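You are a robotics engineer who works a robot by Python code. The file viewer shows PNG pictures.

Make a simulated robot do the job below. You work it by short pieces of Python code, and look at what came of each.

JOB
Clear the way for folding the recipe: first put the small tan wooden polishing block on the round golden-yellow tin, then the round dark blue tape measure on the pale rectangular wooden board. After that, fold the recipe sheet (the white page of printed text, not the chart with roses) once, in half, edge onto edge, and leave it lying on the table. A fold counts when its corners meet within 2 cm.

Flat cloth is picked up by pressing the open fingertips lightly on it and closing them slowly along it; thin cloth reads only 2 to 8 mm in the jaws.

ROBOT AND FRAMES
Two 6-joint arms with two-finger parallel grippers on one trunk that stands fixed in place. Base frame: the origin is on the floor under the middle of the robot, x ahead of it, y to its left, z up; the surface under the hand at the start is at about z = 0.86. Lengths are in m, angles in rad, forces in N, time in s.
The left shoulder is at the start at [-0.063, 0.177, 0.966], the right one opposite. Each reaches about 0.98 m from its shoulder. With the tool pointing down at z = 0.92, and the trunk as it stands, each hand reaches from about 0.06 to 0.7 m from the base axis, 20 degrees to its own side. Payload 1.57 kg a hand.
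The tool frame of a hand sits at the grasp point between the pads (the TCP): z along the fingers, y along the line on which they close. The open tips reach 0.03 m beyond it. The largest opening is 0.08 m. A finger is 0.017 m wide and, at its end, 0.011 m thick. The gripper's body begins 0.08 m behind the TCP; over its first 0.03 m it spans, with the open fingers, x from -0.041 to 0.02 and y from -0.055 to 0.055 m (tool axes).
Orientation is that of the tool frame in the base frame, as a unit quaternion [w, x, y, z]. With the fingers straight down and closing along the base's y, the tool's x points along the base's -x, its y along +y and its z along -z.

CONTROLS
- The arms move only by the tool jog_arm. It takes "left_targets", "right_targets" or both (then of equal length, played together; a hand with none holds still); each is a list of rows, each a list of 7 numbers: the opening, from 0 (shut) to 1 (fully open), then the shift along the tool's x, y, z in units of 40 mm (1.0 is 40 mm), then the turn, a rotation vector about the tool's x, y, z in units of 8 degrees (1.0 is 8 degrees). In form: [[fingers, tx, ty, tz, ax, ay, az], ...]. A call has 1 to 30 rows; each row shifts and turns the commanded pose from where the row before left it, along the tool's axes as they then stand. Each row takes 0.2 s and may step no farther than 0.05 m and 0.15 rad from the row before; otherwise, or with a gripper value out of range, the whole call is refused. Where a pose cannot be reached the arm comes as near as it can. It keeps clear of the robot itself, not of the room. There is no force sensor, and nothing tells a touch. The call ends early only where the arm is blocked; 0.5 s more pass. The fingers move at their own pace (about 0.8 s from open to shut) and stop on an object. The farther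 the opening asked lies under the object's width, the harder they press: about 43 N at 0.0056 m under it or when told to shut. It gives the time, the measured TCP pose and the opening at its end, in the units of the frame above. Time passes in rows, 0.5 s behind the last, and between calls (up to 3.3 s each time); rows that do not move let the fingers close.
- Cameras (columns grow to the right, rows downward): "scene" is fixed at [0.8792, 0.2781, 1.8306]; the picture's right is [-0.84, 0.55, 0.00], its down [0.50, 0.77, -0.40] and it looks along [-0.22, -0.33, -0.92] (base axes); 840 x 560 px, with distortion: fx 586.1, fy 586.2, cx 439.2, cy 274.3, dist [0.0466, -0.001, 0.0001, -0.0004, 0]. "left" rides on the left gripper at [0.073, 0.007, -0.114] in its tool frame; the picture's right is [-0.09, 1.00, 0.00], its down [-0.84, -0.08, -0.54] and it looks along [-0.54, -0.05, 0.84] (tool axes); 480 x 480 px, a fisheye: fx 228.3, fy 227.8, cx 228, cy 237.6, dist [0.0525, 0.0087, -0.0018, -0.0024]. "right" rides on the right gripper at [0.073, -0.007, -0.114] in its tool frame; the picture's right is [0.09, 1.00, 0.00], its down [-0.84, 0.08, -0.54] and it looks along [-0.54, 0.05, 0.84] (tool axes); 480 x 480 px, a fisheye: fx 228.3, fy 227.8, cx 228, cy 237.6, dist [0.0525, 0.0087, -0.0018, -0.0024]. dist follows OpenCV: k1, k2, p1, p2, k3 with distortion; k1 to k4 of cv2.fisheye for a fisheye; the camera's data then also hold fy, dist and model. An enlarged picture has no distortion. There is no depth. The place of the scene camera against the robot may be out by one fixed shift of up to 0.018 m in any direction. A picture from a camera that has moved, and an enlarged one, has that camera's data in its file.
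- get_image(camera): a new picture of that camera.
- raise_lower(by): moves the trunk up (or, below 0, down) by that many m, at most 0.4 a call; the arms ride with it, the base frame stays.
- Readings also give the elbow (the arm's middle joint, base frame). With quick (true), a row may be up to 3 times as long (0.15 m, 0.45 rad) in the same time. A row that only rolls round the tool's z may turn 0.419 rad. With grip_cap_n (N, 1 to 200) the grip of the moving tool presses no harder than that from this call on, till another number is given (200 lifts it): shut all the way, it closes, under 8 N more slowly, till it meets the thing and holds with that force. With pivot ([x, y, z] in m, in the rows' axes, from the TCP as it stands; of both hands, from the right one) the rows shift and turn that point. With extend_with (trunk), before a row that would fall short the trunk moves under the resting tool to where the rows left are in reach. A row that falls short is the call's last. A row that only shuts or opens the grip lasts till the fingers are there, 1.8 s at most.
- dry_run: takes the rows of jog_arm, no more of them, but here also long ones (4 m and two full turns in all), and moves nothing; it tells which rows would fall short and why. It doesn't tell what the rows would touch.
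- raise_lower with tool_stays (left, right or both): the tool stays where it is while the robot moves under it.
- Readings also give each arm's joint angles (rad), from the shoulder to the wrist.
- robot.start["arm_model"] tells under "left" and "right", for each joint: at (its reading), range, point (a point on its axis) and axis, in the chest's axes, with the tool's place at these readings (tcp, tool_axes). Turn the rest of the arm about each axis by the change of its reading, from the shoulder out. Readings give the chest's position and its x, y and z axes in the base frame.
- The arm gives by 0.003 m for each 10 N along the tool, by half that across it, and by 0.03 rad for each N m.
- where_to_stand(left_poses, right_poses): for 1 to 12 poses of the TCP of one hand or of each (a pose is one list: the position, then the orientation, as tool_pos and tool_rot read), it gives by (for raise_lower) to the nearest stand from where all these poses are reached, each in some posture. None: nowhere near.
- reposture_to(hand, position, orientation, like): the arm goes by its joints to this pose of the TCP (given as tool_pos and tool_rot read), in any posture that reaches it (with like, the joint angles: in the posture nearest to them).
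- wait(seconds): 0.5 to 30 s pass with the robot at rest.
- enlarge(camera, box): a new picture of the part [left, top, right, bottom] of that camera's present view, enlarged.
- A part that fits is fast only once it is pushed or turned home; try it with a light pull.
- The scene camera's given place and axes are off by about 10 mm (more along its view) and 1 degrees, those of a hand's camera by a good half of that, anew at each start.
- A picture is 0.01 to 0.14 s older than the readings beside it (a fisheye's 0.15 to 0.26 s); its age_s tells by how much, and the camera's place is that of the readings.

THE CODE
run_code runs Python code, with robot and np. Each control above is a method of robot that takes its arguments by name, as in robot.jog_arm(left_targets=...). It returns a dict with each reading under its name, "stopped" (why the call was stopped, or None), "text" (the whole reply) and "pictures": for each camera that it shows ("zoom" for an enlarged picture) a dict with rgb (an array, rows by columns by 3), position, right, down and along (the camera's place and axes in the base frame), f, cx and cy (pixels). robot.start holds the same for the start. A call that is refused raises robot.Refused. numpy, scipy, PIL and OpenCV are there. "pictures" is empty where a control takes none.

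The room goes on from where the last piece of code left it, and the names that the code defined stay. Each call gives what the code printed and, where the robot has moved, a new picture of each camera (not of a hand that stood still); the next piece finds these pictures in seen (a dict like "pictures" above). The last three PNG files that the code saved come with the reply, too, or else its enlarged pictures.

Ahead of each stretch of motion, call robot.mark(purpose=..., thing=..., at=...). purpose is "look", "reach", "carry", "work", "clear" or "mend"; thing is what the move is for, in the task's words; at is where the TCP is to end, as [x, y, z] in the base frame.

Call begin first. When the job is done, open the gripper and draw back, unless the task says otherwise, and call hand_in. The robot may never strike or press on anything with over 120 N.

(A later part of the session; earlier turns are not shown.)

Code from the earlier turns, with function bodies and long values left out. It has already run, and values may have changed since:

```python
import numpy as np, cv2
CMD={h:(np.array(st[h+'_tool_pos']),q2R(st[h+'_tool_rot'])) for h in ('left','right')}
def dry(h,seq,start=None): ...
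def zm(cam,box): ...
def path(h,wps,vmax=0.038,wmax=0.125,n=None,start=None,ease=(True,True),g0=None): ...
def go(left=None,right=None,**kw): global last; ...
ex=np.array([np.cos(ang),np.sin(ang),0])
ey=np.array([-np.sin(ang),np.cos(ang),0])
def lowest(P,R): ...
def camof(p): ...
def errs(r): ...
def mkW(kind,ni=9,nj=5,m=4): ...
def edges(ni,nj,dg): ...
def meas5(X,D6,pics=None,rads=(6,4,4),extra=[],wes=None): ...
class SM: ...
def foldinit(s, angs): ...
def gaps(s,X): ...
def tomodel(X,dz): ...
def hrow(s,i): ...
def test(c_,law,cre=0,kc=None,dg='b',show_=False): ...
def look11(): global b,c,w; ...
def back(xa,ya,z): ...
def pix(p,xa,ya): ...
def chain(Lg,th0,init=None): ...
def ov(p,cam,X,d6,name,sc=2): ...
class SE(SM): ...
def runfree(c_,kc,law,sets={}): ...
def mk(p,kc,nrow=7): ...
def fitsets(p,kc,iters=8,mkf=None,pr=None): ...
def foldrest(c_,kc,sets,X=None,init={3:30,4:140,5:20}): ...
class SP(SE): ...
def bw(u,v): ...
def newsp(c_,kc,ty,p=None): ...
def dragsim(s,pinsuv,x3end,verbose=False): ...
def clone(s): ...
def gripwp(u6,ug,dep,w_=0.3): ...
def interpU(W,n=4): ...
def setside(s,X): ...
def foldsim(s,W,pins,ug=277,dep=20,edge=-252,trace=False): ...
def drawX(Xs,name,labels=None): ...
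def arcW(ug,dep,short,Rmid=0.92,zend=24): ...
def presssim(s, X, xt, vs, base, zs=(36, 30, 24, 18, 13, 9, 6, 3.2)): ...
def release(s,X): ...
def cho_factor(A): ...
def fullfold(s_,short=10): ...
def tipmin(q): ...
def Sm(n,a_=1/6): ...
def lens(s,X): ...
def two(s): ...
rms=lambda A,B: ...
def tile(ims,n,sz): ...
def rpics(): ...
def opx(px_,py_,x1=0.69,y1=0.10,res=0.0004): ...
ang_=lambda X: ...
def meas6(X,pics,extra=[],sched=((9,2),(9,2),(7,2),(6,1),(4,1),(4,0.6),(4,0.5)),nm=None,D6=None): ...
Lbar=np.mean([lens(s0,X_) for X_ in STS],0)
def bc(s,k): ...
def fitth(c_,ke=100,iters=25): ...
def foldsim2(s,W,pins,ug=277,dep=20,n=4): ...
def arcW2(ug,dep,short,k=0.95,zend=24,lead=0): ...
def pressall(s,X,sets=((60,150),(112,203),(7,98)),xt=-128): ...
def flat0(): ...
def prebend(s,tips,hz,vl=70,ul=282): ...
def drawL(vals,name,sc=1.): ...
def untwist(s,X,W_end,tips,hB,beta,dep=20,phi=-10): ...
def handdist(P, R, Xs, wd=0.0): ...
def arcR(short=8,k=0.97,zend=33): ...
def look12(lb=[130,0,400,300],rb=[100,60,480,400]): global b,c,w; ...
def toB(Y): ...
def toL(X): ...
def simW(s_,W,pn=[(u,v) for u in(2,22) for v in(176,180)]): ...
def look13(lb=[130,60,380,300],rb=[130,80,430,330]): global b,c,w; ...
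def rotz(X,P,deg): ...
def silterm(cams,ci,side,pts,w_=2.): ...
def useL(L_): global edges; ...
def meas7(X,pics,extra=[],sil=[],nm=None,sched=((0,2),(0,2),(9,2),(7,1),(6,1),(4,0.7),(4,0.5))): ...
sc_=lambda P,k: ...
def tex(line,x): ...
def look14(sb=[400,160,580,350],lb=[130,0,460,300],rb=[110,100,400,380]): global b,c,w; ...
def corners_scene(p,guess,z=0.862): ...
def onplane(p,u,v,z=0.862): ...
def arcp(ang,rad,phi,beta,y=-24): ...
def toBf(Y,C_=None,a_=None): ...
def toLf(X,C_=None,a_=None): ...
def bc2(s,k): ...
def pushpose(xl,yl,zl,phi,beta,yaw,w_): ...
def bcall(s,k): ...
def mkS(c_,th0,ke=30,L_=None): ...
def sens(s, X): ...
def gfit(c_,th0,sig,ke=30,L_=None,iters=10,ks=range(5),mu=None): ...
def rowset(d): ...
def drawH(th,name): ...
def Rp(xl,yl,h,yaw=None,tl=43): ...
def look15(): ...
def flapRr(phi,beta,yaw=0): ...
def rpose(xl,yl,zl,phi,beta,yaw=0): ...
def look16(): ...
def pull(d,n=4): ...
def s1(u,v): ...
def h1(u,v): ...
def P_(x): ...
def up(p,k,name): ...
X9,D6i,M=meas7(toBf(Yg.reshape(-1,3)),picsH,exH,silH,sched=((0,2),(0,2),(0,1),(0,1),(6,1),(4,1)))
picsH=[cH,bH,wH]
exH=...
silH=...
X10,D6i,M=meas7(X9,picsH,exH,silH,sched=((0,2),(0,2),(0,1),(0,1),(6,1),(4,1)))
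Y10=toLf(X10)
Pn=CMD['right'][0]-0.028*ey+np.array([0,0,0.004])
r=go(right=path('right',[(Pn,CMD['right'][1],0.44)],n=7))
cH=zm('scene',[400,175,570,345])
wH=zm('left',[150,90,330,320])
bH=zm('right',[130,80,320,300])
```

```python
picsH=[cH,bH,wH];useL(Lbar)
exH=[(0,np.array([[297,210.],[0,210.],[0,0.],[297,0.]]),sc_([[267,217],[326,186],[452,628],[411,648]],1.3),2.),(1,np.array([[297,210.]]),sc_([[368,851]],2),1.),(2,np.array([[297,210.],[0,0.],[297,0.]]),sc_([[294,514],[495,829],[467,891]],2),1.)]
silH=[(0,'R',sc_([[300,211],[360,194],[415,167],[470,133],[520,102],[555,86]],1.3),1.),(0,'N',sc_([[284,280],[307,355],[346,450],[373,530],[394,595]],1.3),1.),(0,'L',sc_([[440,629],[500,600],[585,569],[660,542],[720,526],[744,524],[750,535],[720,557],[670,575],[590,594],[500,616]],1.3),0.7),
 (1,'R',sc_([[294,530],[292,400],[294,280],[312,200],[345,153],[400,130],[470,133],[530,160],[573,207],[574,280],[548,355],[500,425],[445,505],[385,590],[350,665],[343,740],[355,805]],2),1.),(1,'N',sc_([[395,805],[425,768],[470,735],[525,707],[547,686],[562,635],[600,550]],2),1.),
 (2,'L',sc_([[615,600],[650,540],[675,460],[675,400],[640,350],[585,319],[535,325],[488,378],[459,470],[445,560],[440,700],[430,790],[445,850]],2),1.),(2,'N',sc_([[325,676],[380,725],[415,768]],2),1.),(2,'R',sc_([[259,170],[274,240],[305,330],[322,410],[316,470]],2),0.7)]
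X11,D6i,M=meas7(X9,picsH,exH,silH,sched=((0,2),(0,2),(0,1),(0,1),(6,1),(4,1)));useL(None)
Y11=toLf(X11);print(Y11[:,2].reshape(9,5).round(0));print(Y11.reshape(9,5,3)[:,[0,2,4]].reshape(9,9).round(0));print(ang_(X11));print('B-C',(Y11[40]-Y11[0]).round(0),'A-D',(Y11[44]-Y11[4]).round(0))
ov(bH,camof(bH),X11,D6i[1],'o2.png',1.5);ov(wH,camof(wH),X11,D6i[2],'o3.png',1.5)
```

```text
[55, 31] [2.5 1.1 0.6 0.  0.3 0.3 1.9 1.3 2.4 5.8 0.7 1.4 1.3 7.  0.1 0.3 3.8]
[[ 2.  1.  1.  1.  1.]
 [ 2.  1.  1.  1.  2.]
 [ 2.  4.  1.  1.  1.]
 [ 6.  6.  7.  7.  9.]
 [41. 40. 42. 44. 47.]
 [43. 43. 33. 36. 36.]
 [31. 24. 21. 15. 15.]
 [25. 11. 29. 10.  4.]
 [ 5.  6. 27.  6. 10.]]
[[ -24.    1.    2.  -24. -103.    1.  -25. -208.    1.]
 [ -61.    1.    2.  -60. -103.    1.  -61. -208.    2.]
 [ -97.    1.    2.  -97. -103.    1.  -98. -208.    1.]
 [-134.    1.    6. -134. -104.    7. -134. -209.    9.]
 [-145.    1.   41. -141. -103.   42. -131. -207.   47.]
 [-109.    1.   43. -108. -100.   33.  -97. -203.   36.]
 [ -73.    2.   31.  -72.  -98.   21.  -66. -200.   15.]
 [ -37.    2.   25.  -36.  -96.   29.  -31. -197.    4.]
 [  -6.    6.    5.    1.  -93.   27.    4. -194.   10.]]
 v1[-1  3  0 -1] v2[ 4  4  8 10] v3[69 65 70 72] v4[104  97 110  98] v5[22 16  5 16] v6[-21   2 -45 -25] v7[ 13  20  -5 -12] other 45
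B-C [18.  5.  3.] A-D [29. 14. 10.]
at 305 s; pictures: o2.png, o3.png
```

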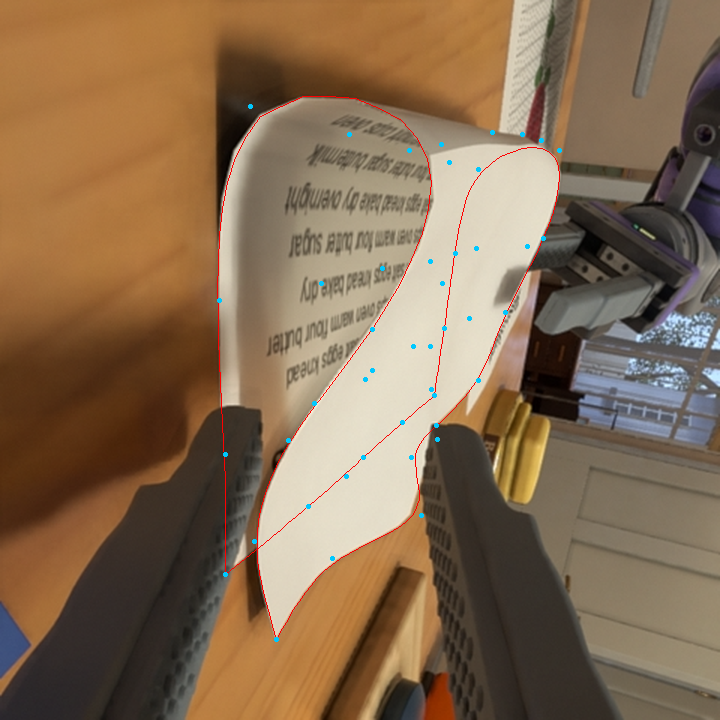

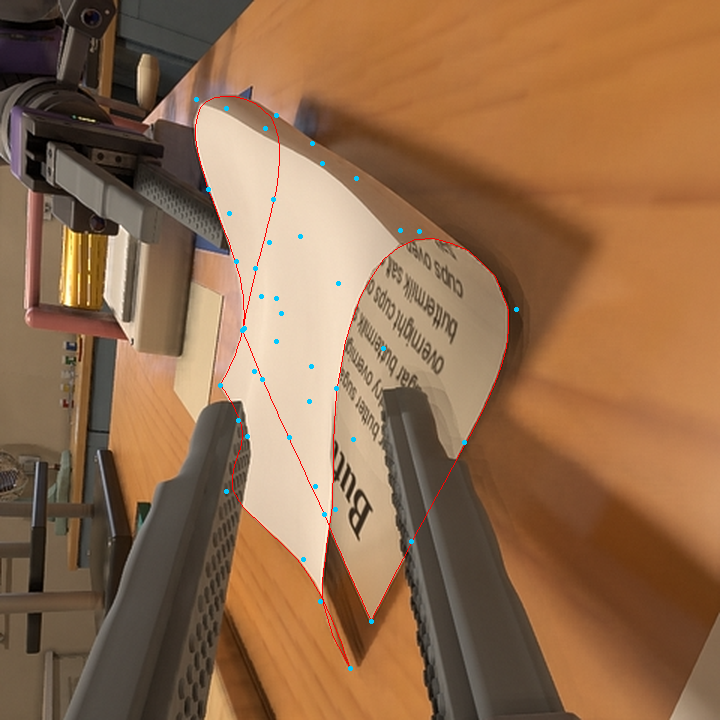

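```python
def rp(x,y,z,be=50,g=0.0,ph=0,yaw=0): P,R=rpose(x,y,z,ph,be,yaw);return (P,R,g)
wps=[rp(-20,-212,38,38,0.2,yaw=1),rp(22,-185,25,50,0.0),rp(21,-170,9,50,0.0)]
s=path('right',wps)
print(len(s),[round(tipmin(q),4) for q in s],min(lowest(q[0],q[1]) for q in s))
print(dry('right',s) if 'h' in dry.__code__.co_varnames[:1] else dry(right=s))
```

```text
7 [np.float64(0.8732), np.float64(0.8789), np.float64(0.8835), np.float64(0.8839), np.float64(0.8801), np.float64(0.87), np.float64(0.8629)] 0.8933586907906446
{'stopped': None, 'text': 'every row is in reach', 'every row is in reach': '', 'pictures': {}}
at 305 s; pictures: scene
```

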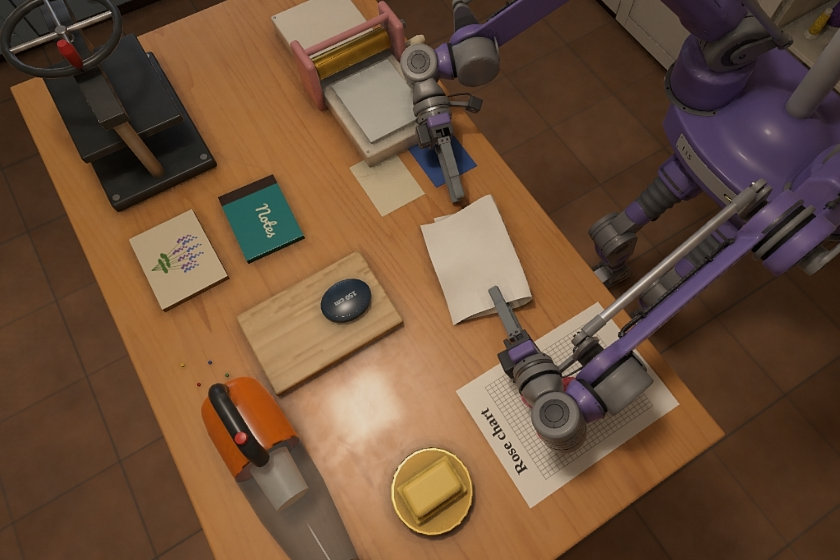

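```python
s=path('right',wps,n=11)
robot.mark(purpose='mend',thing='recipe sheet',at=[float(v) for v in s[-1][0]])
r=go(right=s);errs(r)
look14(sb=[400,175,570,345],lb=[130,90,330,320],rb=[110,60,350,300])
```

```text
left [0.6109 0.0495 0.9049] err mm [ 0.1  0.7 -0.2] rot deg [-0.15 -0.15  0.06] w 0.035
right [ 0.6557 -0.1762  0.8932] err mm [0.4 1.  0.2] rot deg [0.14 0.06 0.08] w 0.0
stopped: None clock 307.2 chest [-0.0921, -0.0008, 0.9697]
left [ 0.1  0.7 -0.2] [-2.6 -2.6  1.1] 0.035
right [0.4 1.  0.2] [2.5 1.1 1.3] 0.0
at 307 s; pictures: scene, right, w.png
```

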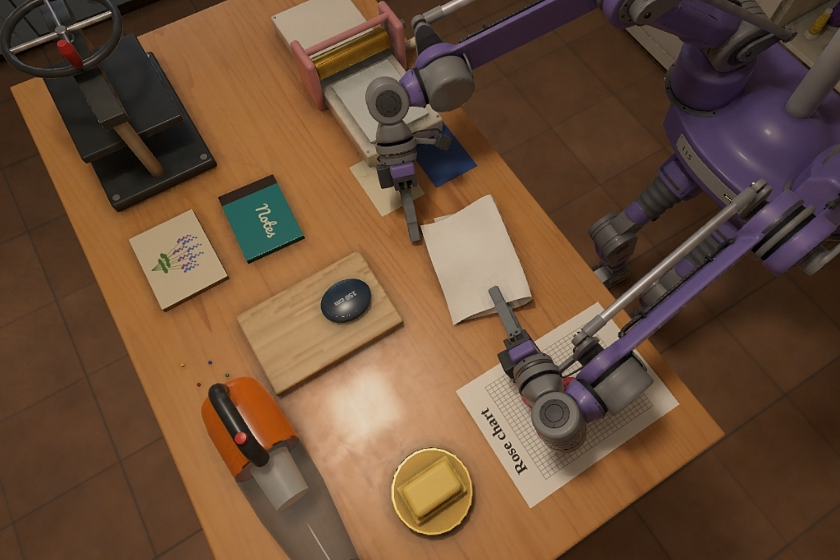

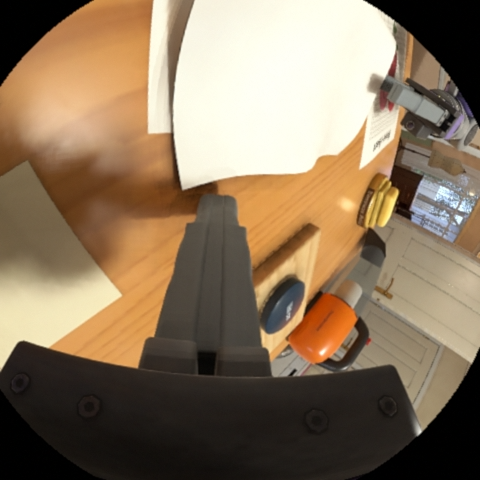

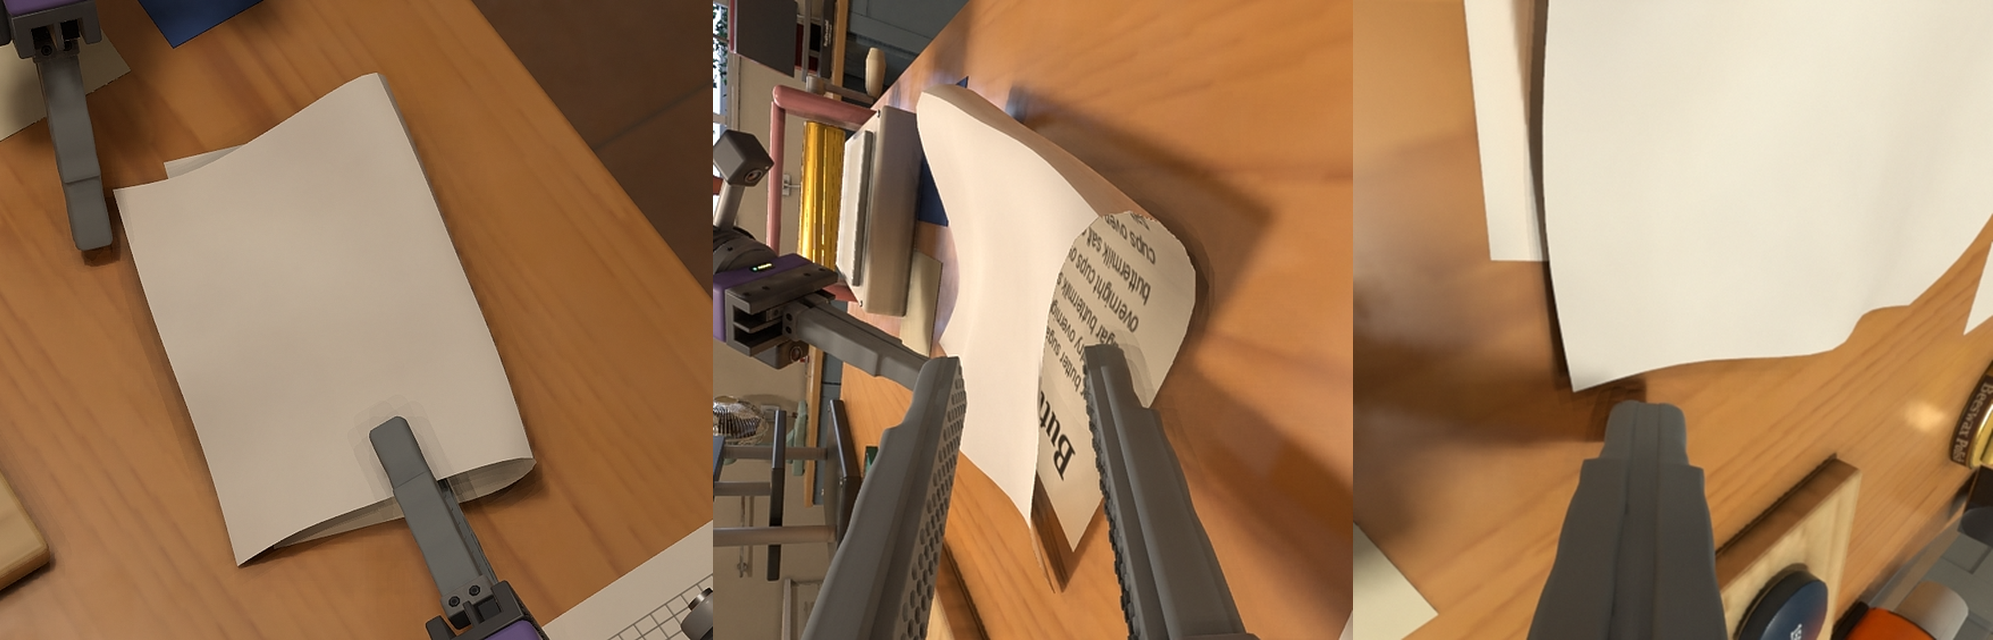

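```python
s=path('right',[rp(-14,-172,9)],n=9)
robot.mark(purpose='mend',thing='recipe sheet',at=[float(v) for v in s[-1][0]])
r=go(right=s);errs(r)
look14(sb=[400,175,570,345],lb=[130,90,330,320],rb=[110,60,350,300])
```

```text
left [0.6109 0.0495 0.9049] err mm [ 0.1  0.7 -0.2] rot deg [-0.15 -0.15  0.06] w 0.035
right [ 0.6223 -0.1667  0.8927] err mm [ 1.   1.7 -0.3] rot deg [0.14 0.06 0.08] w 0.0
stopped: None clock 309.5 chest [-0.0921, -0.0008, 0.9697]
left [ 0.1  0.7 -0.2] [-2.6 -2.6  1.1] 0.035
right [ 1.   1.7 -0.3] [2.5 1.1 1.3] 0.0
at 309 s; pictures: scene, right, w.png
```

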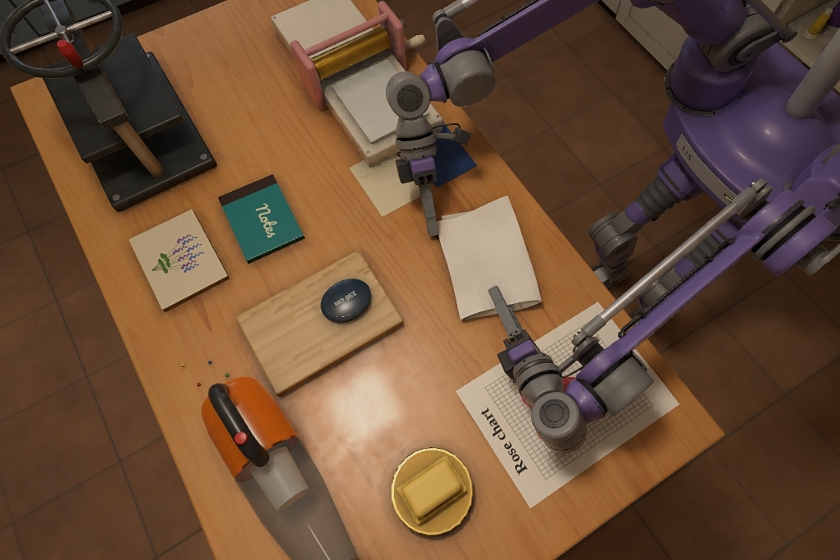

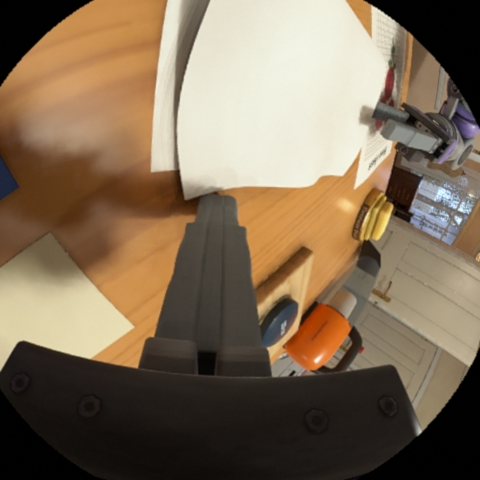

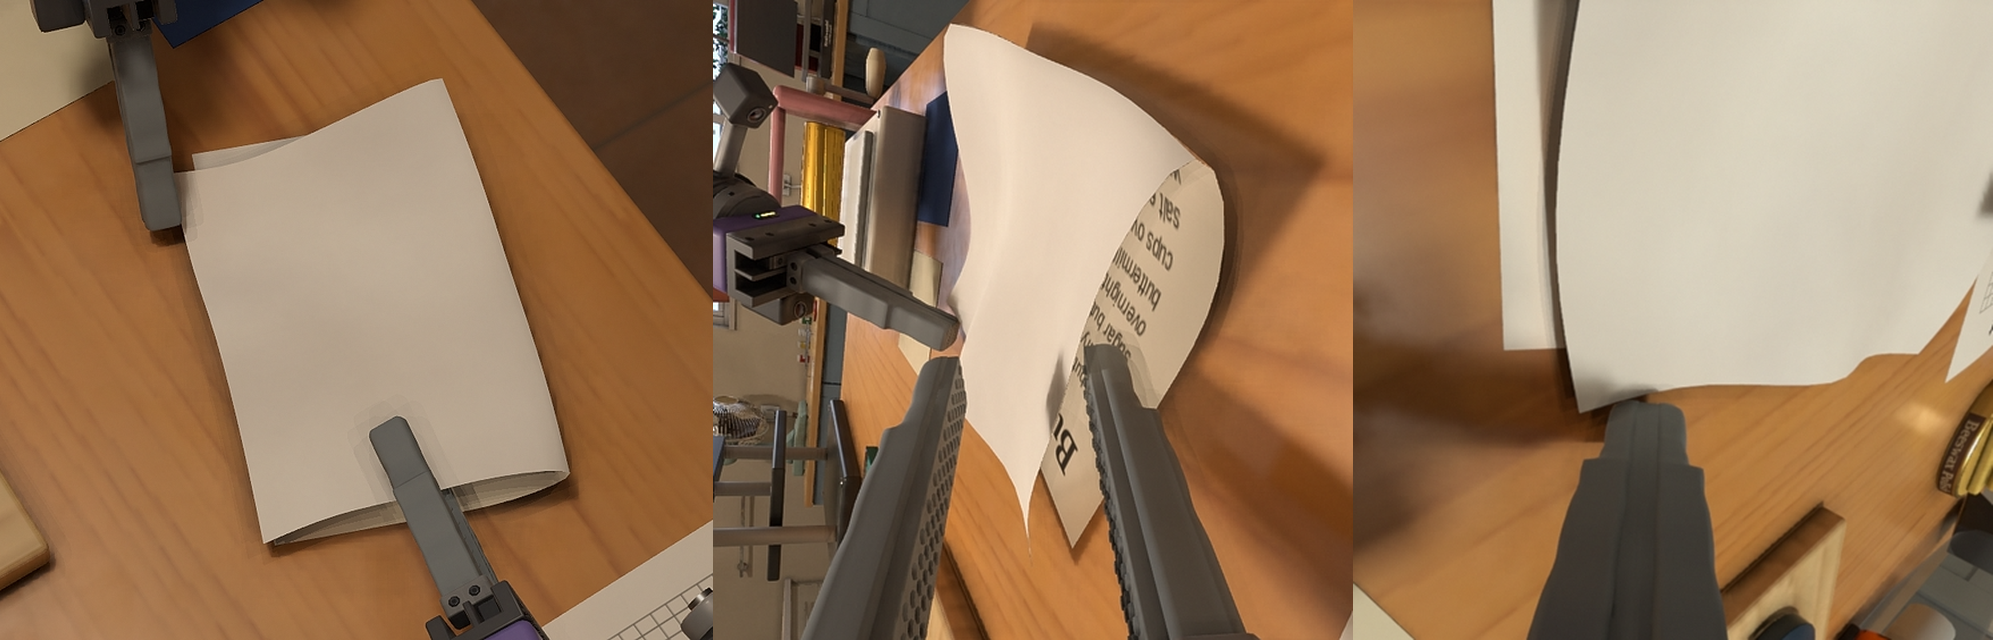

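```python
cH=zm('scene',[400,175,570,345]);wH=zm('left',[150,80,340,320]);bH=zm('right',[120,20,380,260])
up(cH,1.3,'o1.png');up(bH,2,'o2.png');up(wH,2,'o3.png')
```

```text
at 309 s; pictures: o1.png, o2.png, o3.png
```

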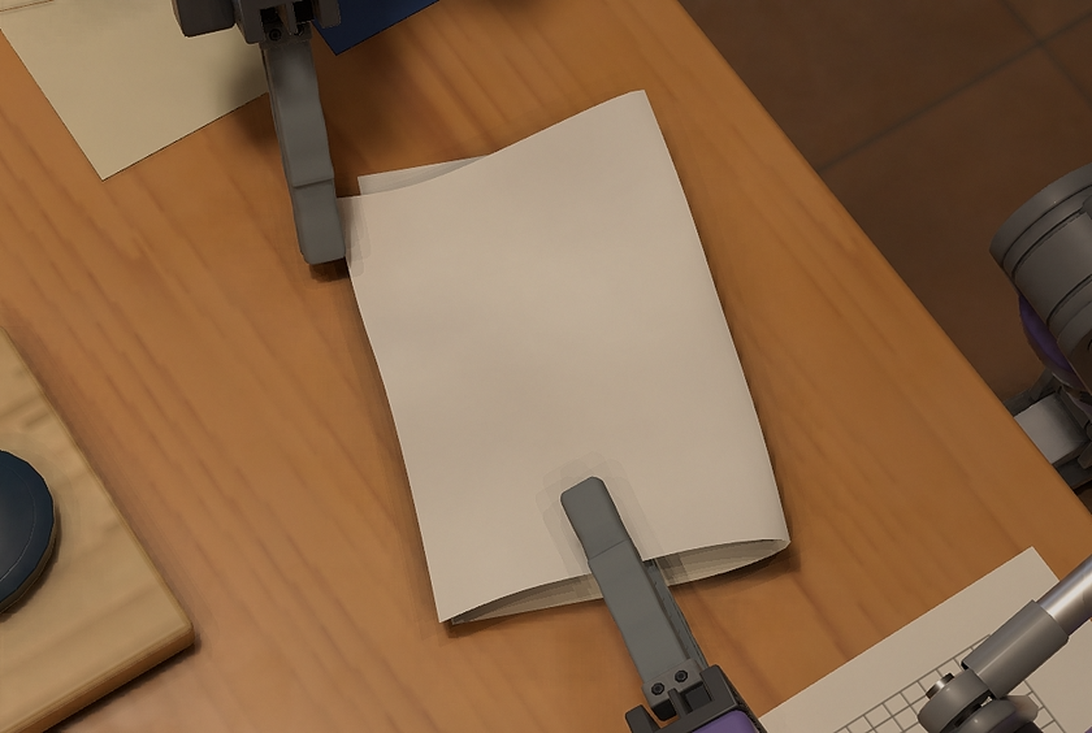

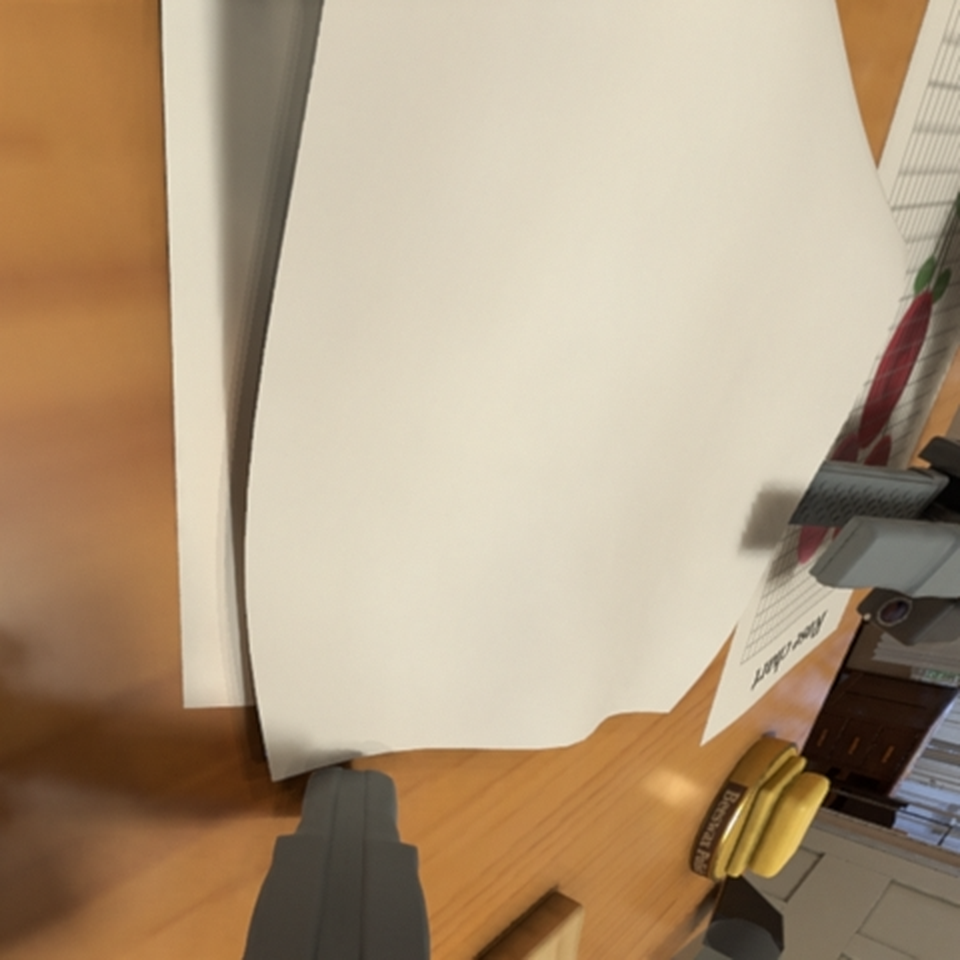

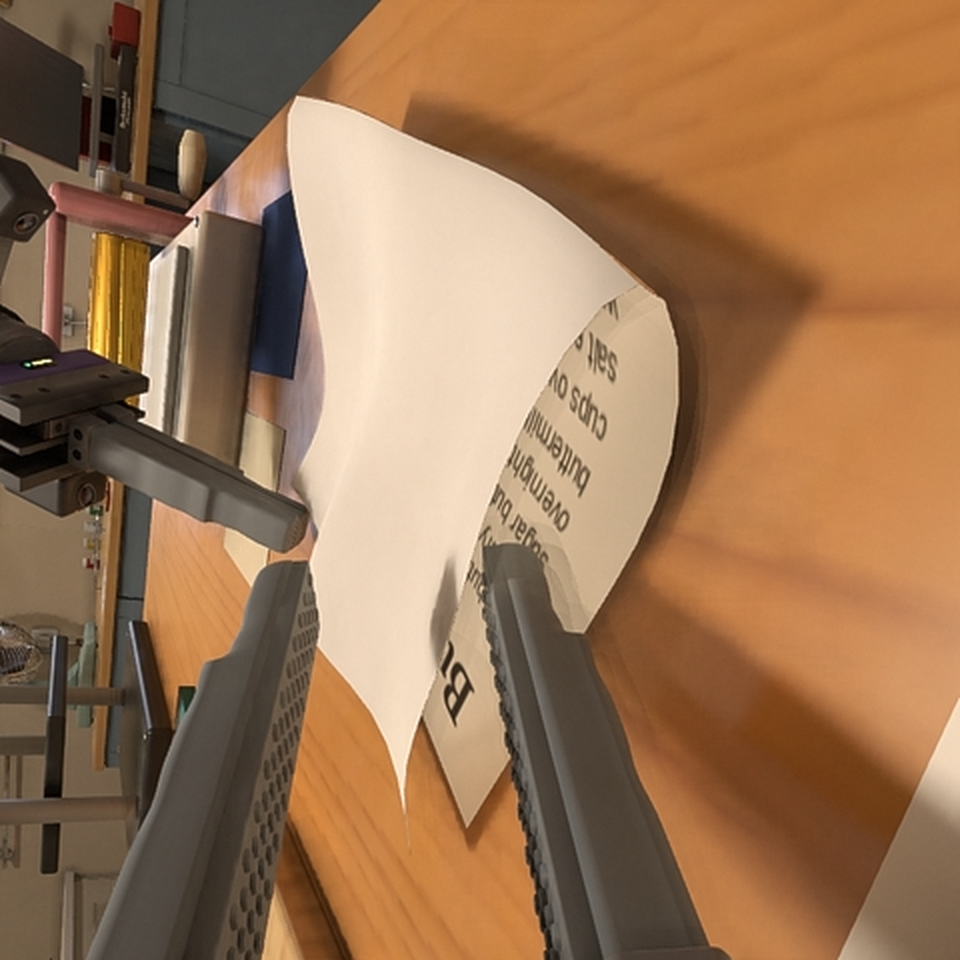

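```python
picsH=[cH,bH,wH];useL(Lbar)
exH=[(0,np.array([[0,210.],[0,0.],[297,0.]]),sc_([[358,178],[452,624],[440,623]],1.3),2.),(1,np.array([[297,210.],[0,210.],[297,0.]]),sc_([[273,781],[184,708],[668,712]],2),1.),(2,np.array([[0,0.],[297,0.]]),sc_([[468,828],[410,850]],2),1.)]
silH=[(0,'R',sc_([[345,197],[400,188],[450,172],[500,150],[560,121],[625,93]],1.3),1.),(0,'N',sc_([[352,280],[378,360],[395,420],[410,500],[425,565]],1.3),1.),(0,'L',sc_([[480,608],[540,587],[588,575],[660,556],[720,543],[775,539],[789,543],[775,556],[720,575],[670,586],[590,601],[500,618]],1.3),0.7),
 (1,'R',sc_([[180,600],[172,350],[162,50],[318,30],[290,200],[264,350],[246,500],[246,620],[258,710]],2),1.),(1,'N',sc_([[320,768],[400,751],[480,748],[560,746],[590,733],[610,717]],2),1.),
 (2,'L',sc_([[595,625],[640,535],[670,440],[679,360],[666,303],[640,286],[600,308],[550,375],[500,475],[465,580],[430,690],[408,760]],2),1.),(2,'N',sc_([[322,652],[360,700],[390,755]],2),1.),(2,'R',sc_([[288,130],[296,210],[313,310],[325,390],[312,450]],2),0.7)]
Yg=Y11.copy().reshape(9,5,3);Yg[:4,:,0]+=np.linspace(0,-14,5)[None,:];Yg[4:,:,0]+=np.linspace(-14,-26,5);Yg[4,:,2]=30;Yg[5,:,2]=30
X12,D6i,M=meas7(toBf(Yg.reshape(-1,3)),picsH,exH,silH,sched=((0,2),(0,2),(0,1),(0,1),(6,1),(4,1)));useL(None)
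def rpt(X): 
    Y=toLf(X);print(Y[:,2].reshape(9,5).round(0));print(Y.reshape(9,5,3)[:,[0,2,4]].reshape(9,9).round(0));print(ang_(X));print('B-C',(Y[40]-Y[0]).round(0),np.linalg.norm(Y[40]-Y[0]).round(1),'A-D',(Y[44]-Y[4]).round(0),np.linalg.norm(Y[44]-Y[4]).round(1));return Y
Y12=rpt(X12)
ov(cH,camof(cH),X12,D6i[0],'o1.png',1.2);ov(wH,camof(wH),X12,D6i[2],'o3.png',1.5)
```

```text
[10] [0.4 0.4 0.2 1.8 0.3 0.5 1.6 0.1 0.5 0.7 0.2 0.6 2.8 0.  0.3 1.5]
[[ 1.  2.  6. 10.  1.]
 [ 1.  1.  2.  7.  2.]
 [ 1.  4.  1.  2.  4.]
 [ 6.  5.  4.  4.  7.]
 [29. 27. 30. 35. 41.]
 [37. 34. 24. 20. 32.]
 [31. 22. 21. 10. 17.]
 [29. 15. 31.  6.  4.]
 [17. 12. 32.  6. 13.]]
[[ -25.   -0.    1.  -32. -105.    6.  -39. -208.    1.]
 [ -61.    2.    1.  -69. -102.    2.  -76. -206.    2.]
 [ -98.    5.    1. -105.  -99.    1. -113. -204.    4.]
 [-135.    8.    6. -142.  -97.    4. -150. -201.    7.]
 [-162.    9.   29. -168.  -95.   30. -164. -199.   41.]
 [-127.    5.   37. -133.  -95.   24. -128. -197.   32.]
 [ -91.    4.   31.  -95.  -96.   21.  -94. -197.   17.]
 [ -54.    2.   29.  -59.  -97.   31.  -60. -196.    4.]
 [ -19.    3.   17.  -23.  -98.   32.  -24. -195.   13.]]
 v1[  2  11   4 -10] v2[ 3  4 12  1] v3[38 33 41 51] v4[130 123 134 136] v5[ 20   9 -20   1] v6[-15   7 -30 -18] v7[  9  19  -9 -21] other 50
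B-C [ 6.  3. 16.] 17.2 A-D [15. 13. 12.] 23.0
at 309 s; pictures: o1.png, o3.png
```

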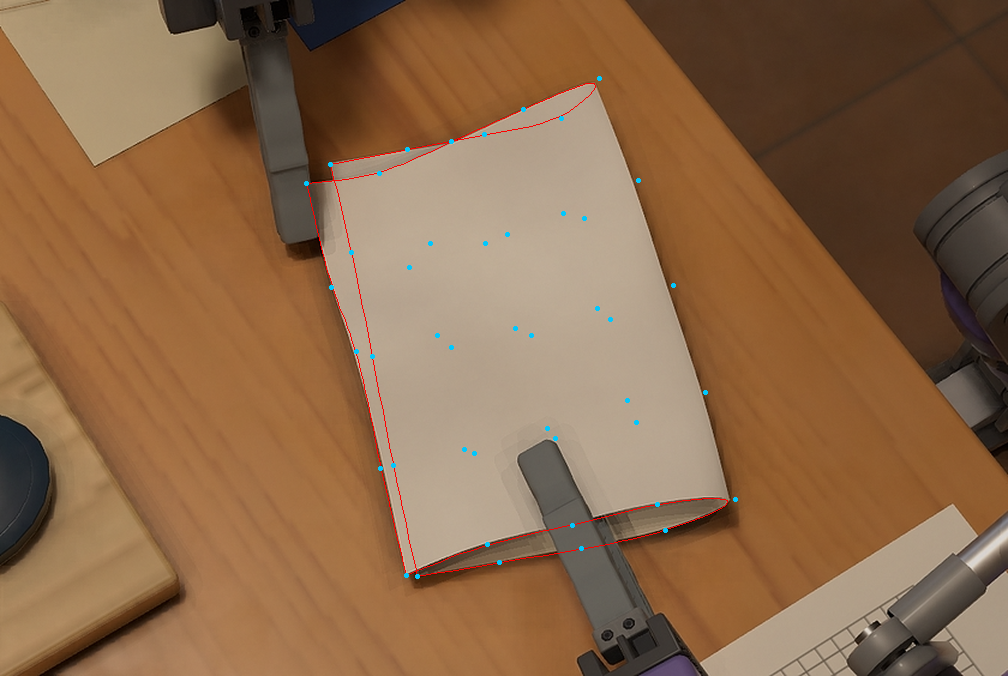

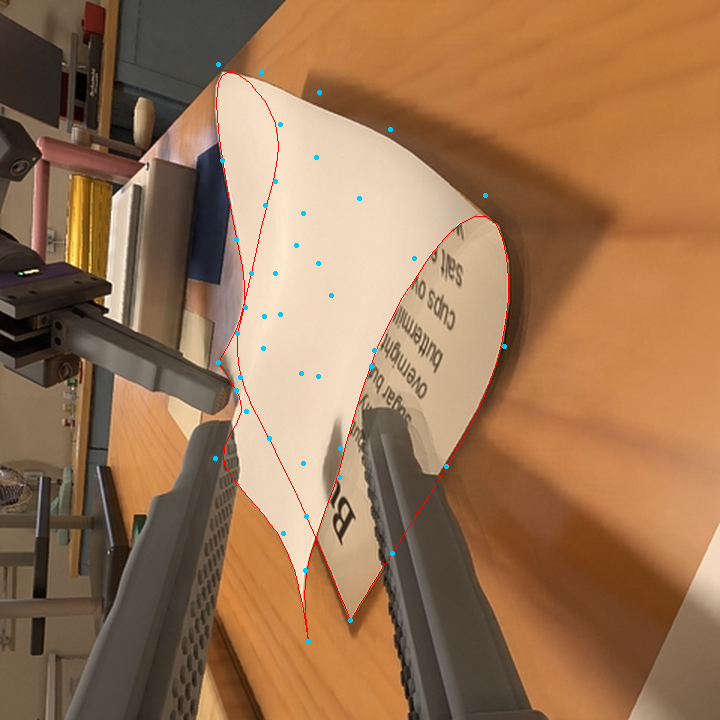

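```python
R_=CMD['left'][1];p0=CMD['left'][0]
wps=[(p0+0.012*ey+np.array([0,0,-0.0015]),R_,0.44),(p0+0.036*ey-0.004*ex+np.array([0,0,0.001]),R_,0.44)]
s=path('left',wps,n=8);print([round(tipmin(q),4) for q in s],min(lowest(q[0],q[1]) for q in s));print(dry('left',s)['text'])
robot.mark(purpose='clear',thing='recipe sheet',at=[float(v) for v in s[-1][0]])
r=go(left=s);errs(r)
look14(sb=[400,175,570,345],lb=[130,90,330,320],rb=[110,60,350,300])
```

```text
[np.float64(0.8669), np.float64(0.8662), np.float64(0.8658), np.float64(0.866), np.float64(0.8665), np.float64(0.8673), np.float64(0.868), np.float64(0.8683)] 0.8667682547024237
every row is in reach
left [0.6186 0.0849 0.9072] err mm [0.6 0.6 1.1] rot deg [-0.15 -0.15  0.06] w 0.035
right [ 0.6225 -0.1671  0.8927] err mm [ 1.2  1.3 -0.3] rot deg [0.14 0.06 0.08] w 0.0
stopped: None clock 311.4 chest [-0.0921, -0.0008, 0.9697]
left [0.6 0.6 1.1] [-2.6 -2.6  1.1] 0.035
right [ 1.2  1.3 -0.3] [2.5 1.1 1.3] 0.0
at 311 s; pictures: scene, left, w.png
```

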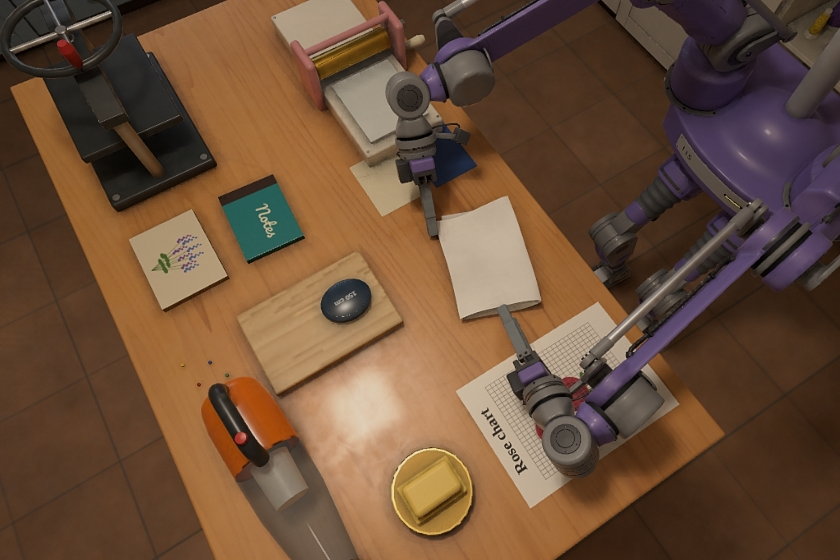

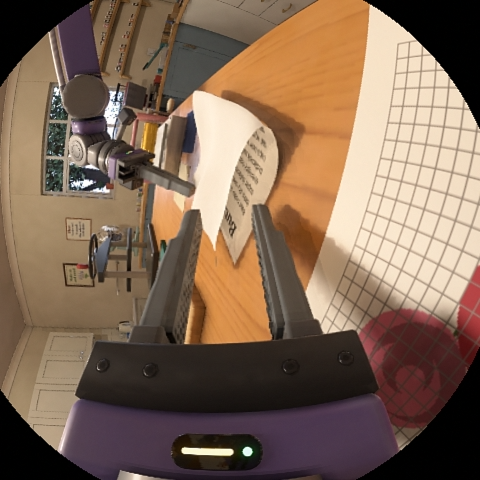

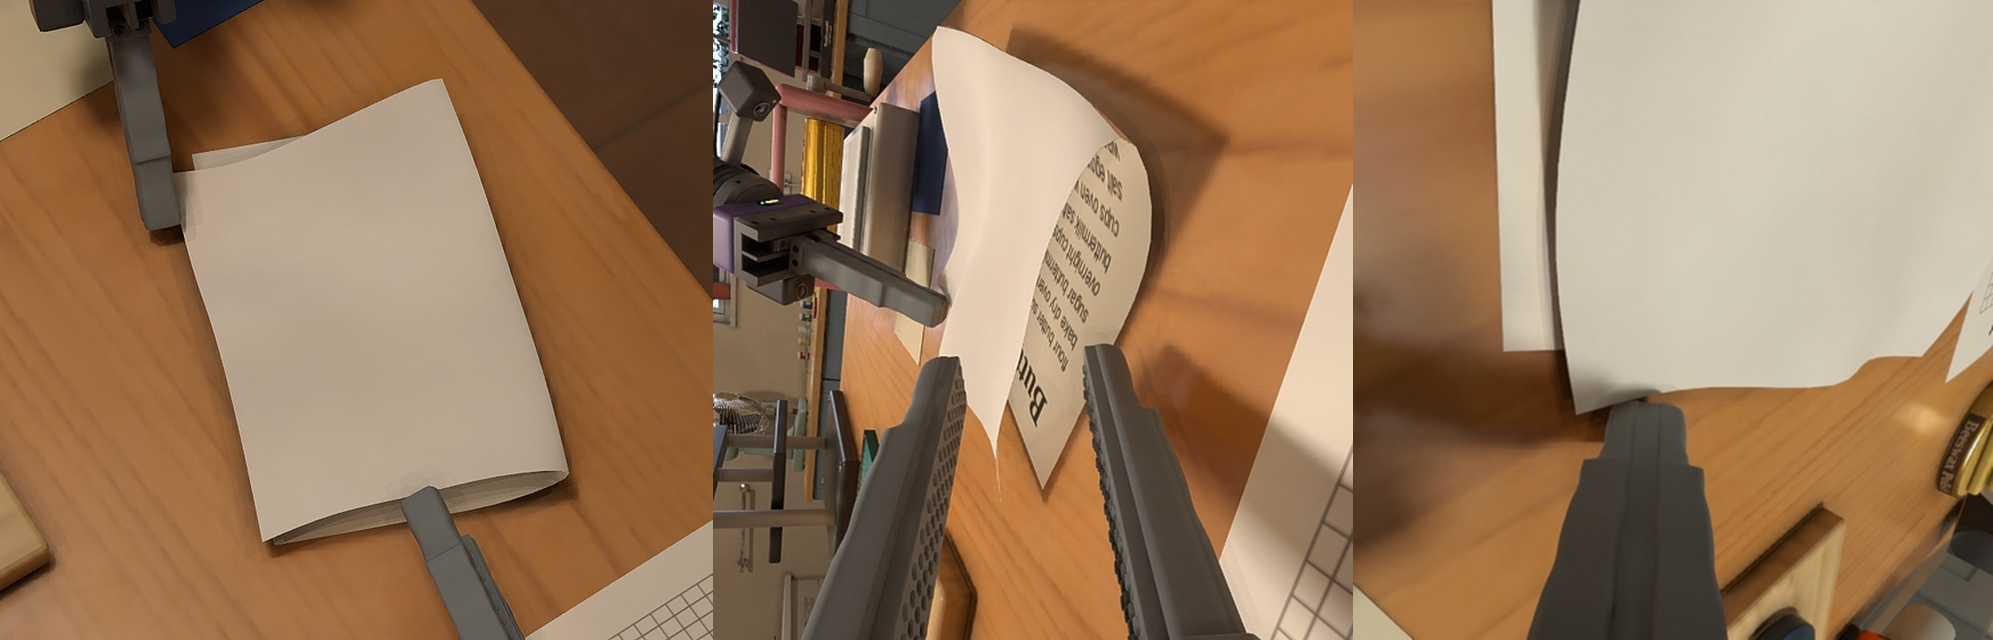

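```python
s=path('right',[rp(6,-172,9)],n=8)
robot.mark(purpose='mend',thing='recipe sheet',at=[float(v) for v in s[-1][0]])
r=go(right=s);errs(r)
look14(sb=[400,175,570,345],lb=[130,90,330,320],rb=[110,60,350,300])
```

```text
left [0.6187 0.0847 0.9072] err mm [0.7 0.4 1.1] rot deg [-0.15 -0.15  0.06] w 0.035
right [ 0.6412 -0.1729  0.8937] err mm [0.8 1.6 0.7] rot deg [0.14 0.06 0.08] w 0.0
stopped: None clock 313.3 chest [-0.0921, -0.0008, 0.9697]
left [0.7 0.4 1.1] [-2.6 -2.6  1.1] 0.035
right [0.8 1.6 0.7] [2.5 1.1 1.3] 0.0
at 313 s; pictures: scene, right, w.png
```

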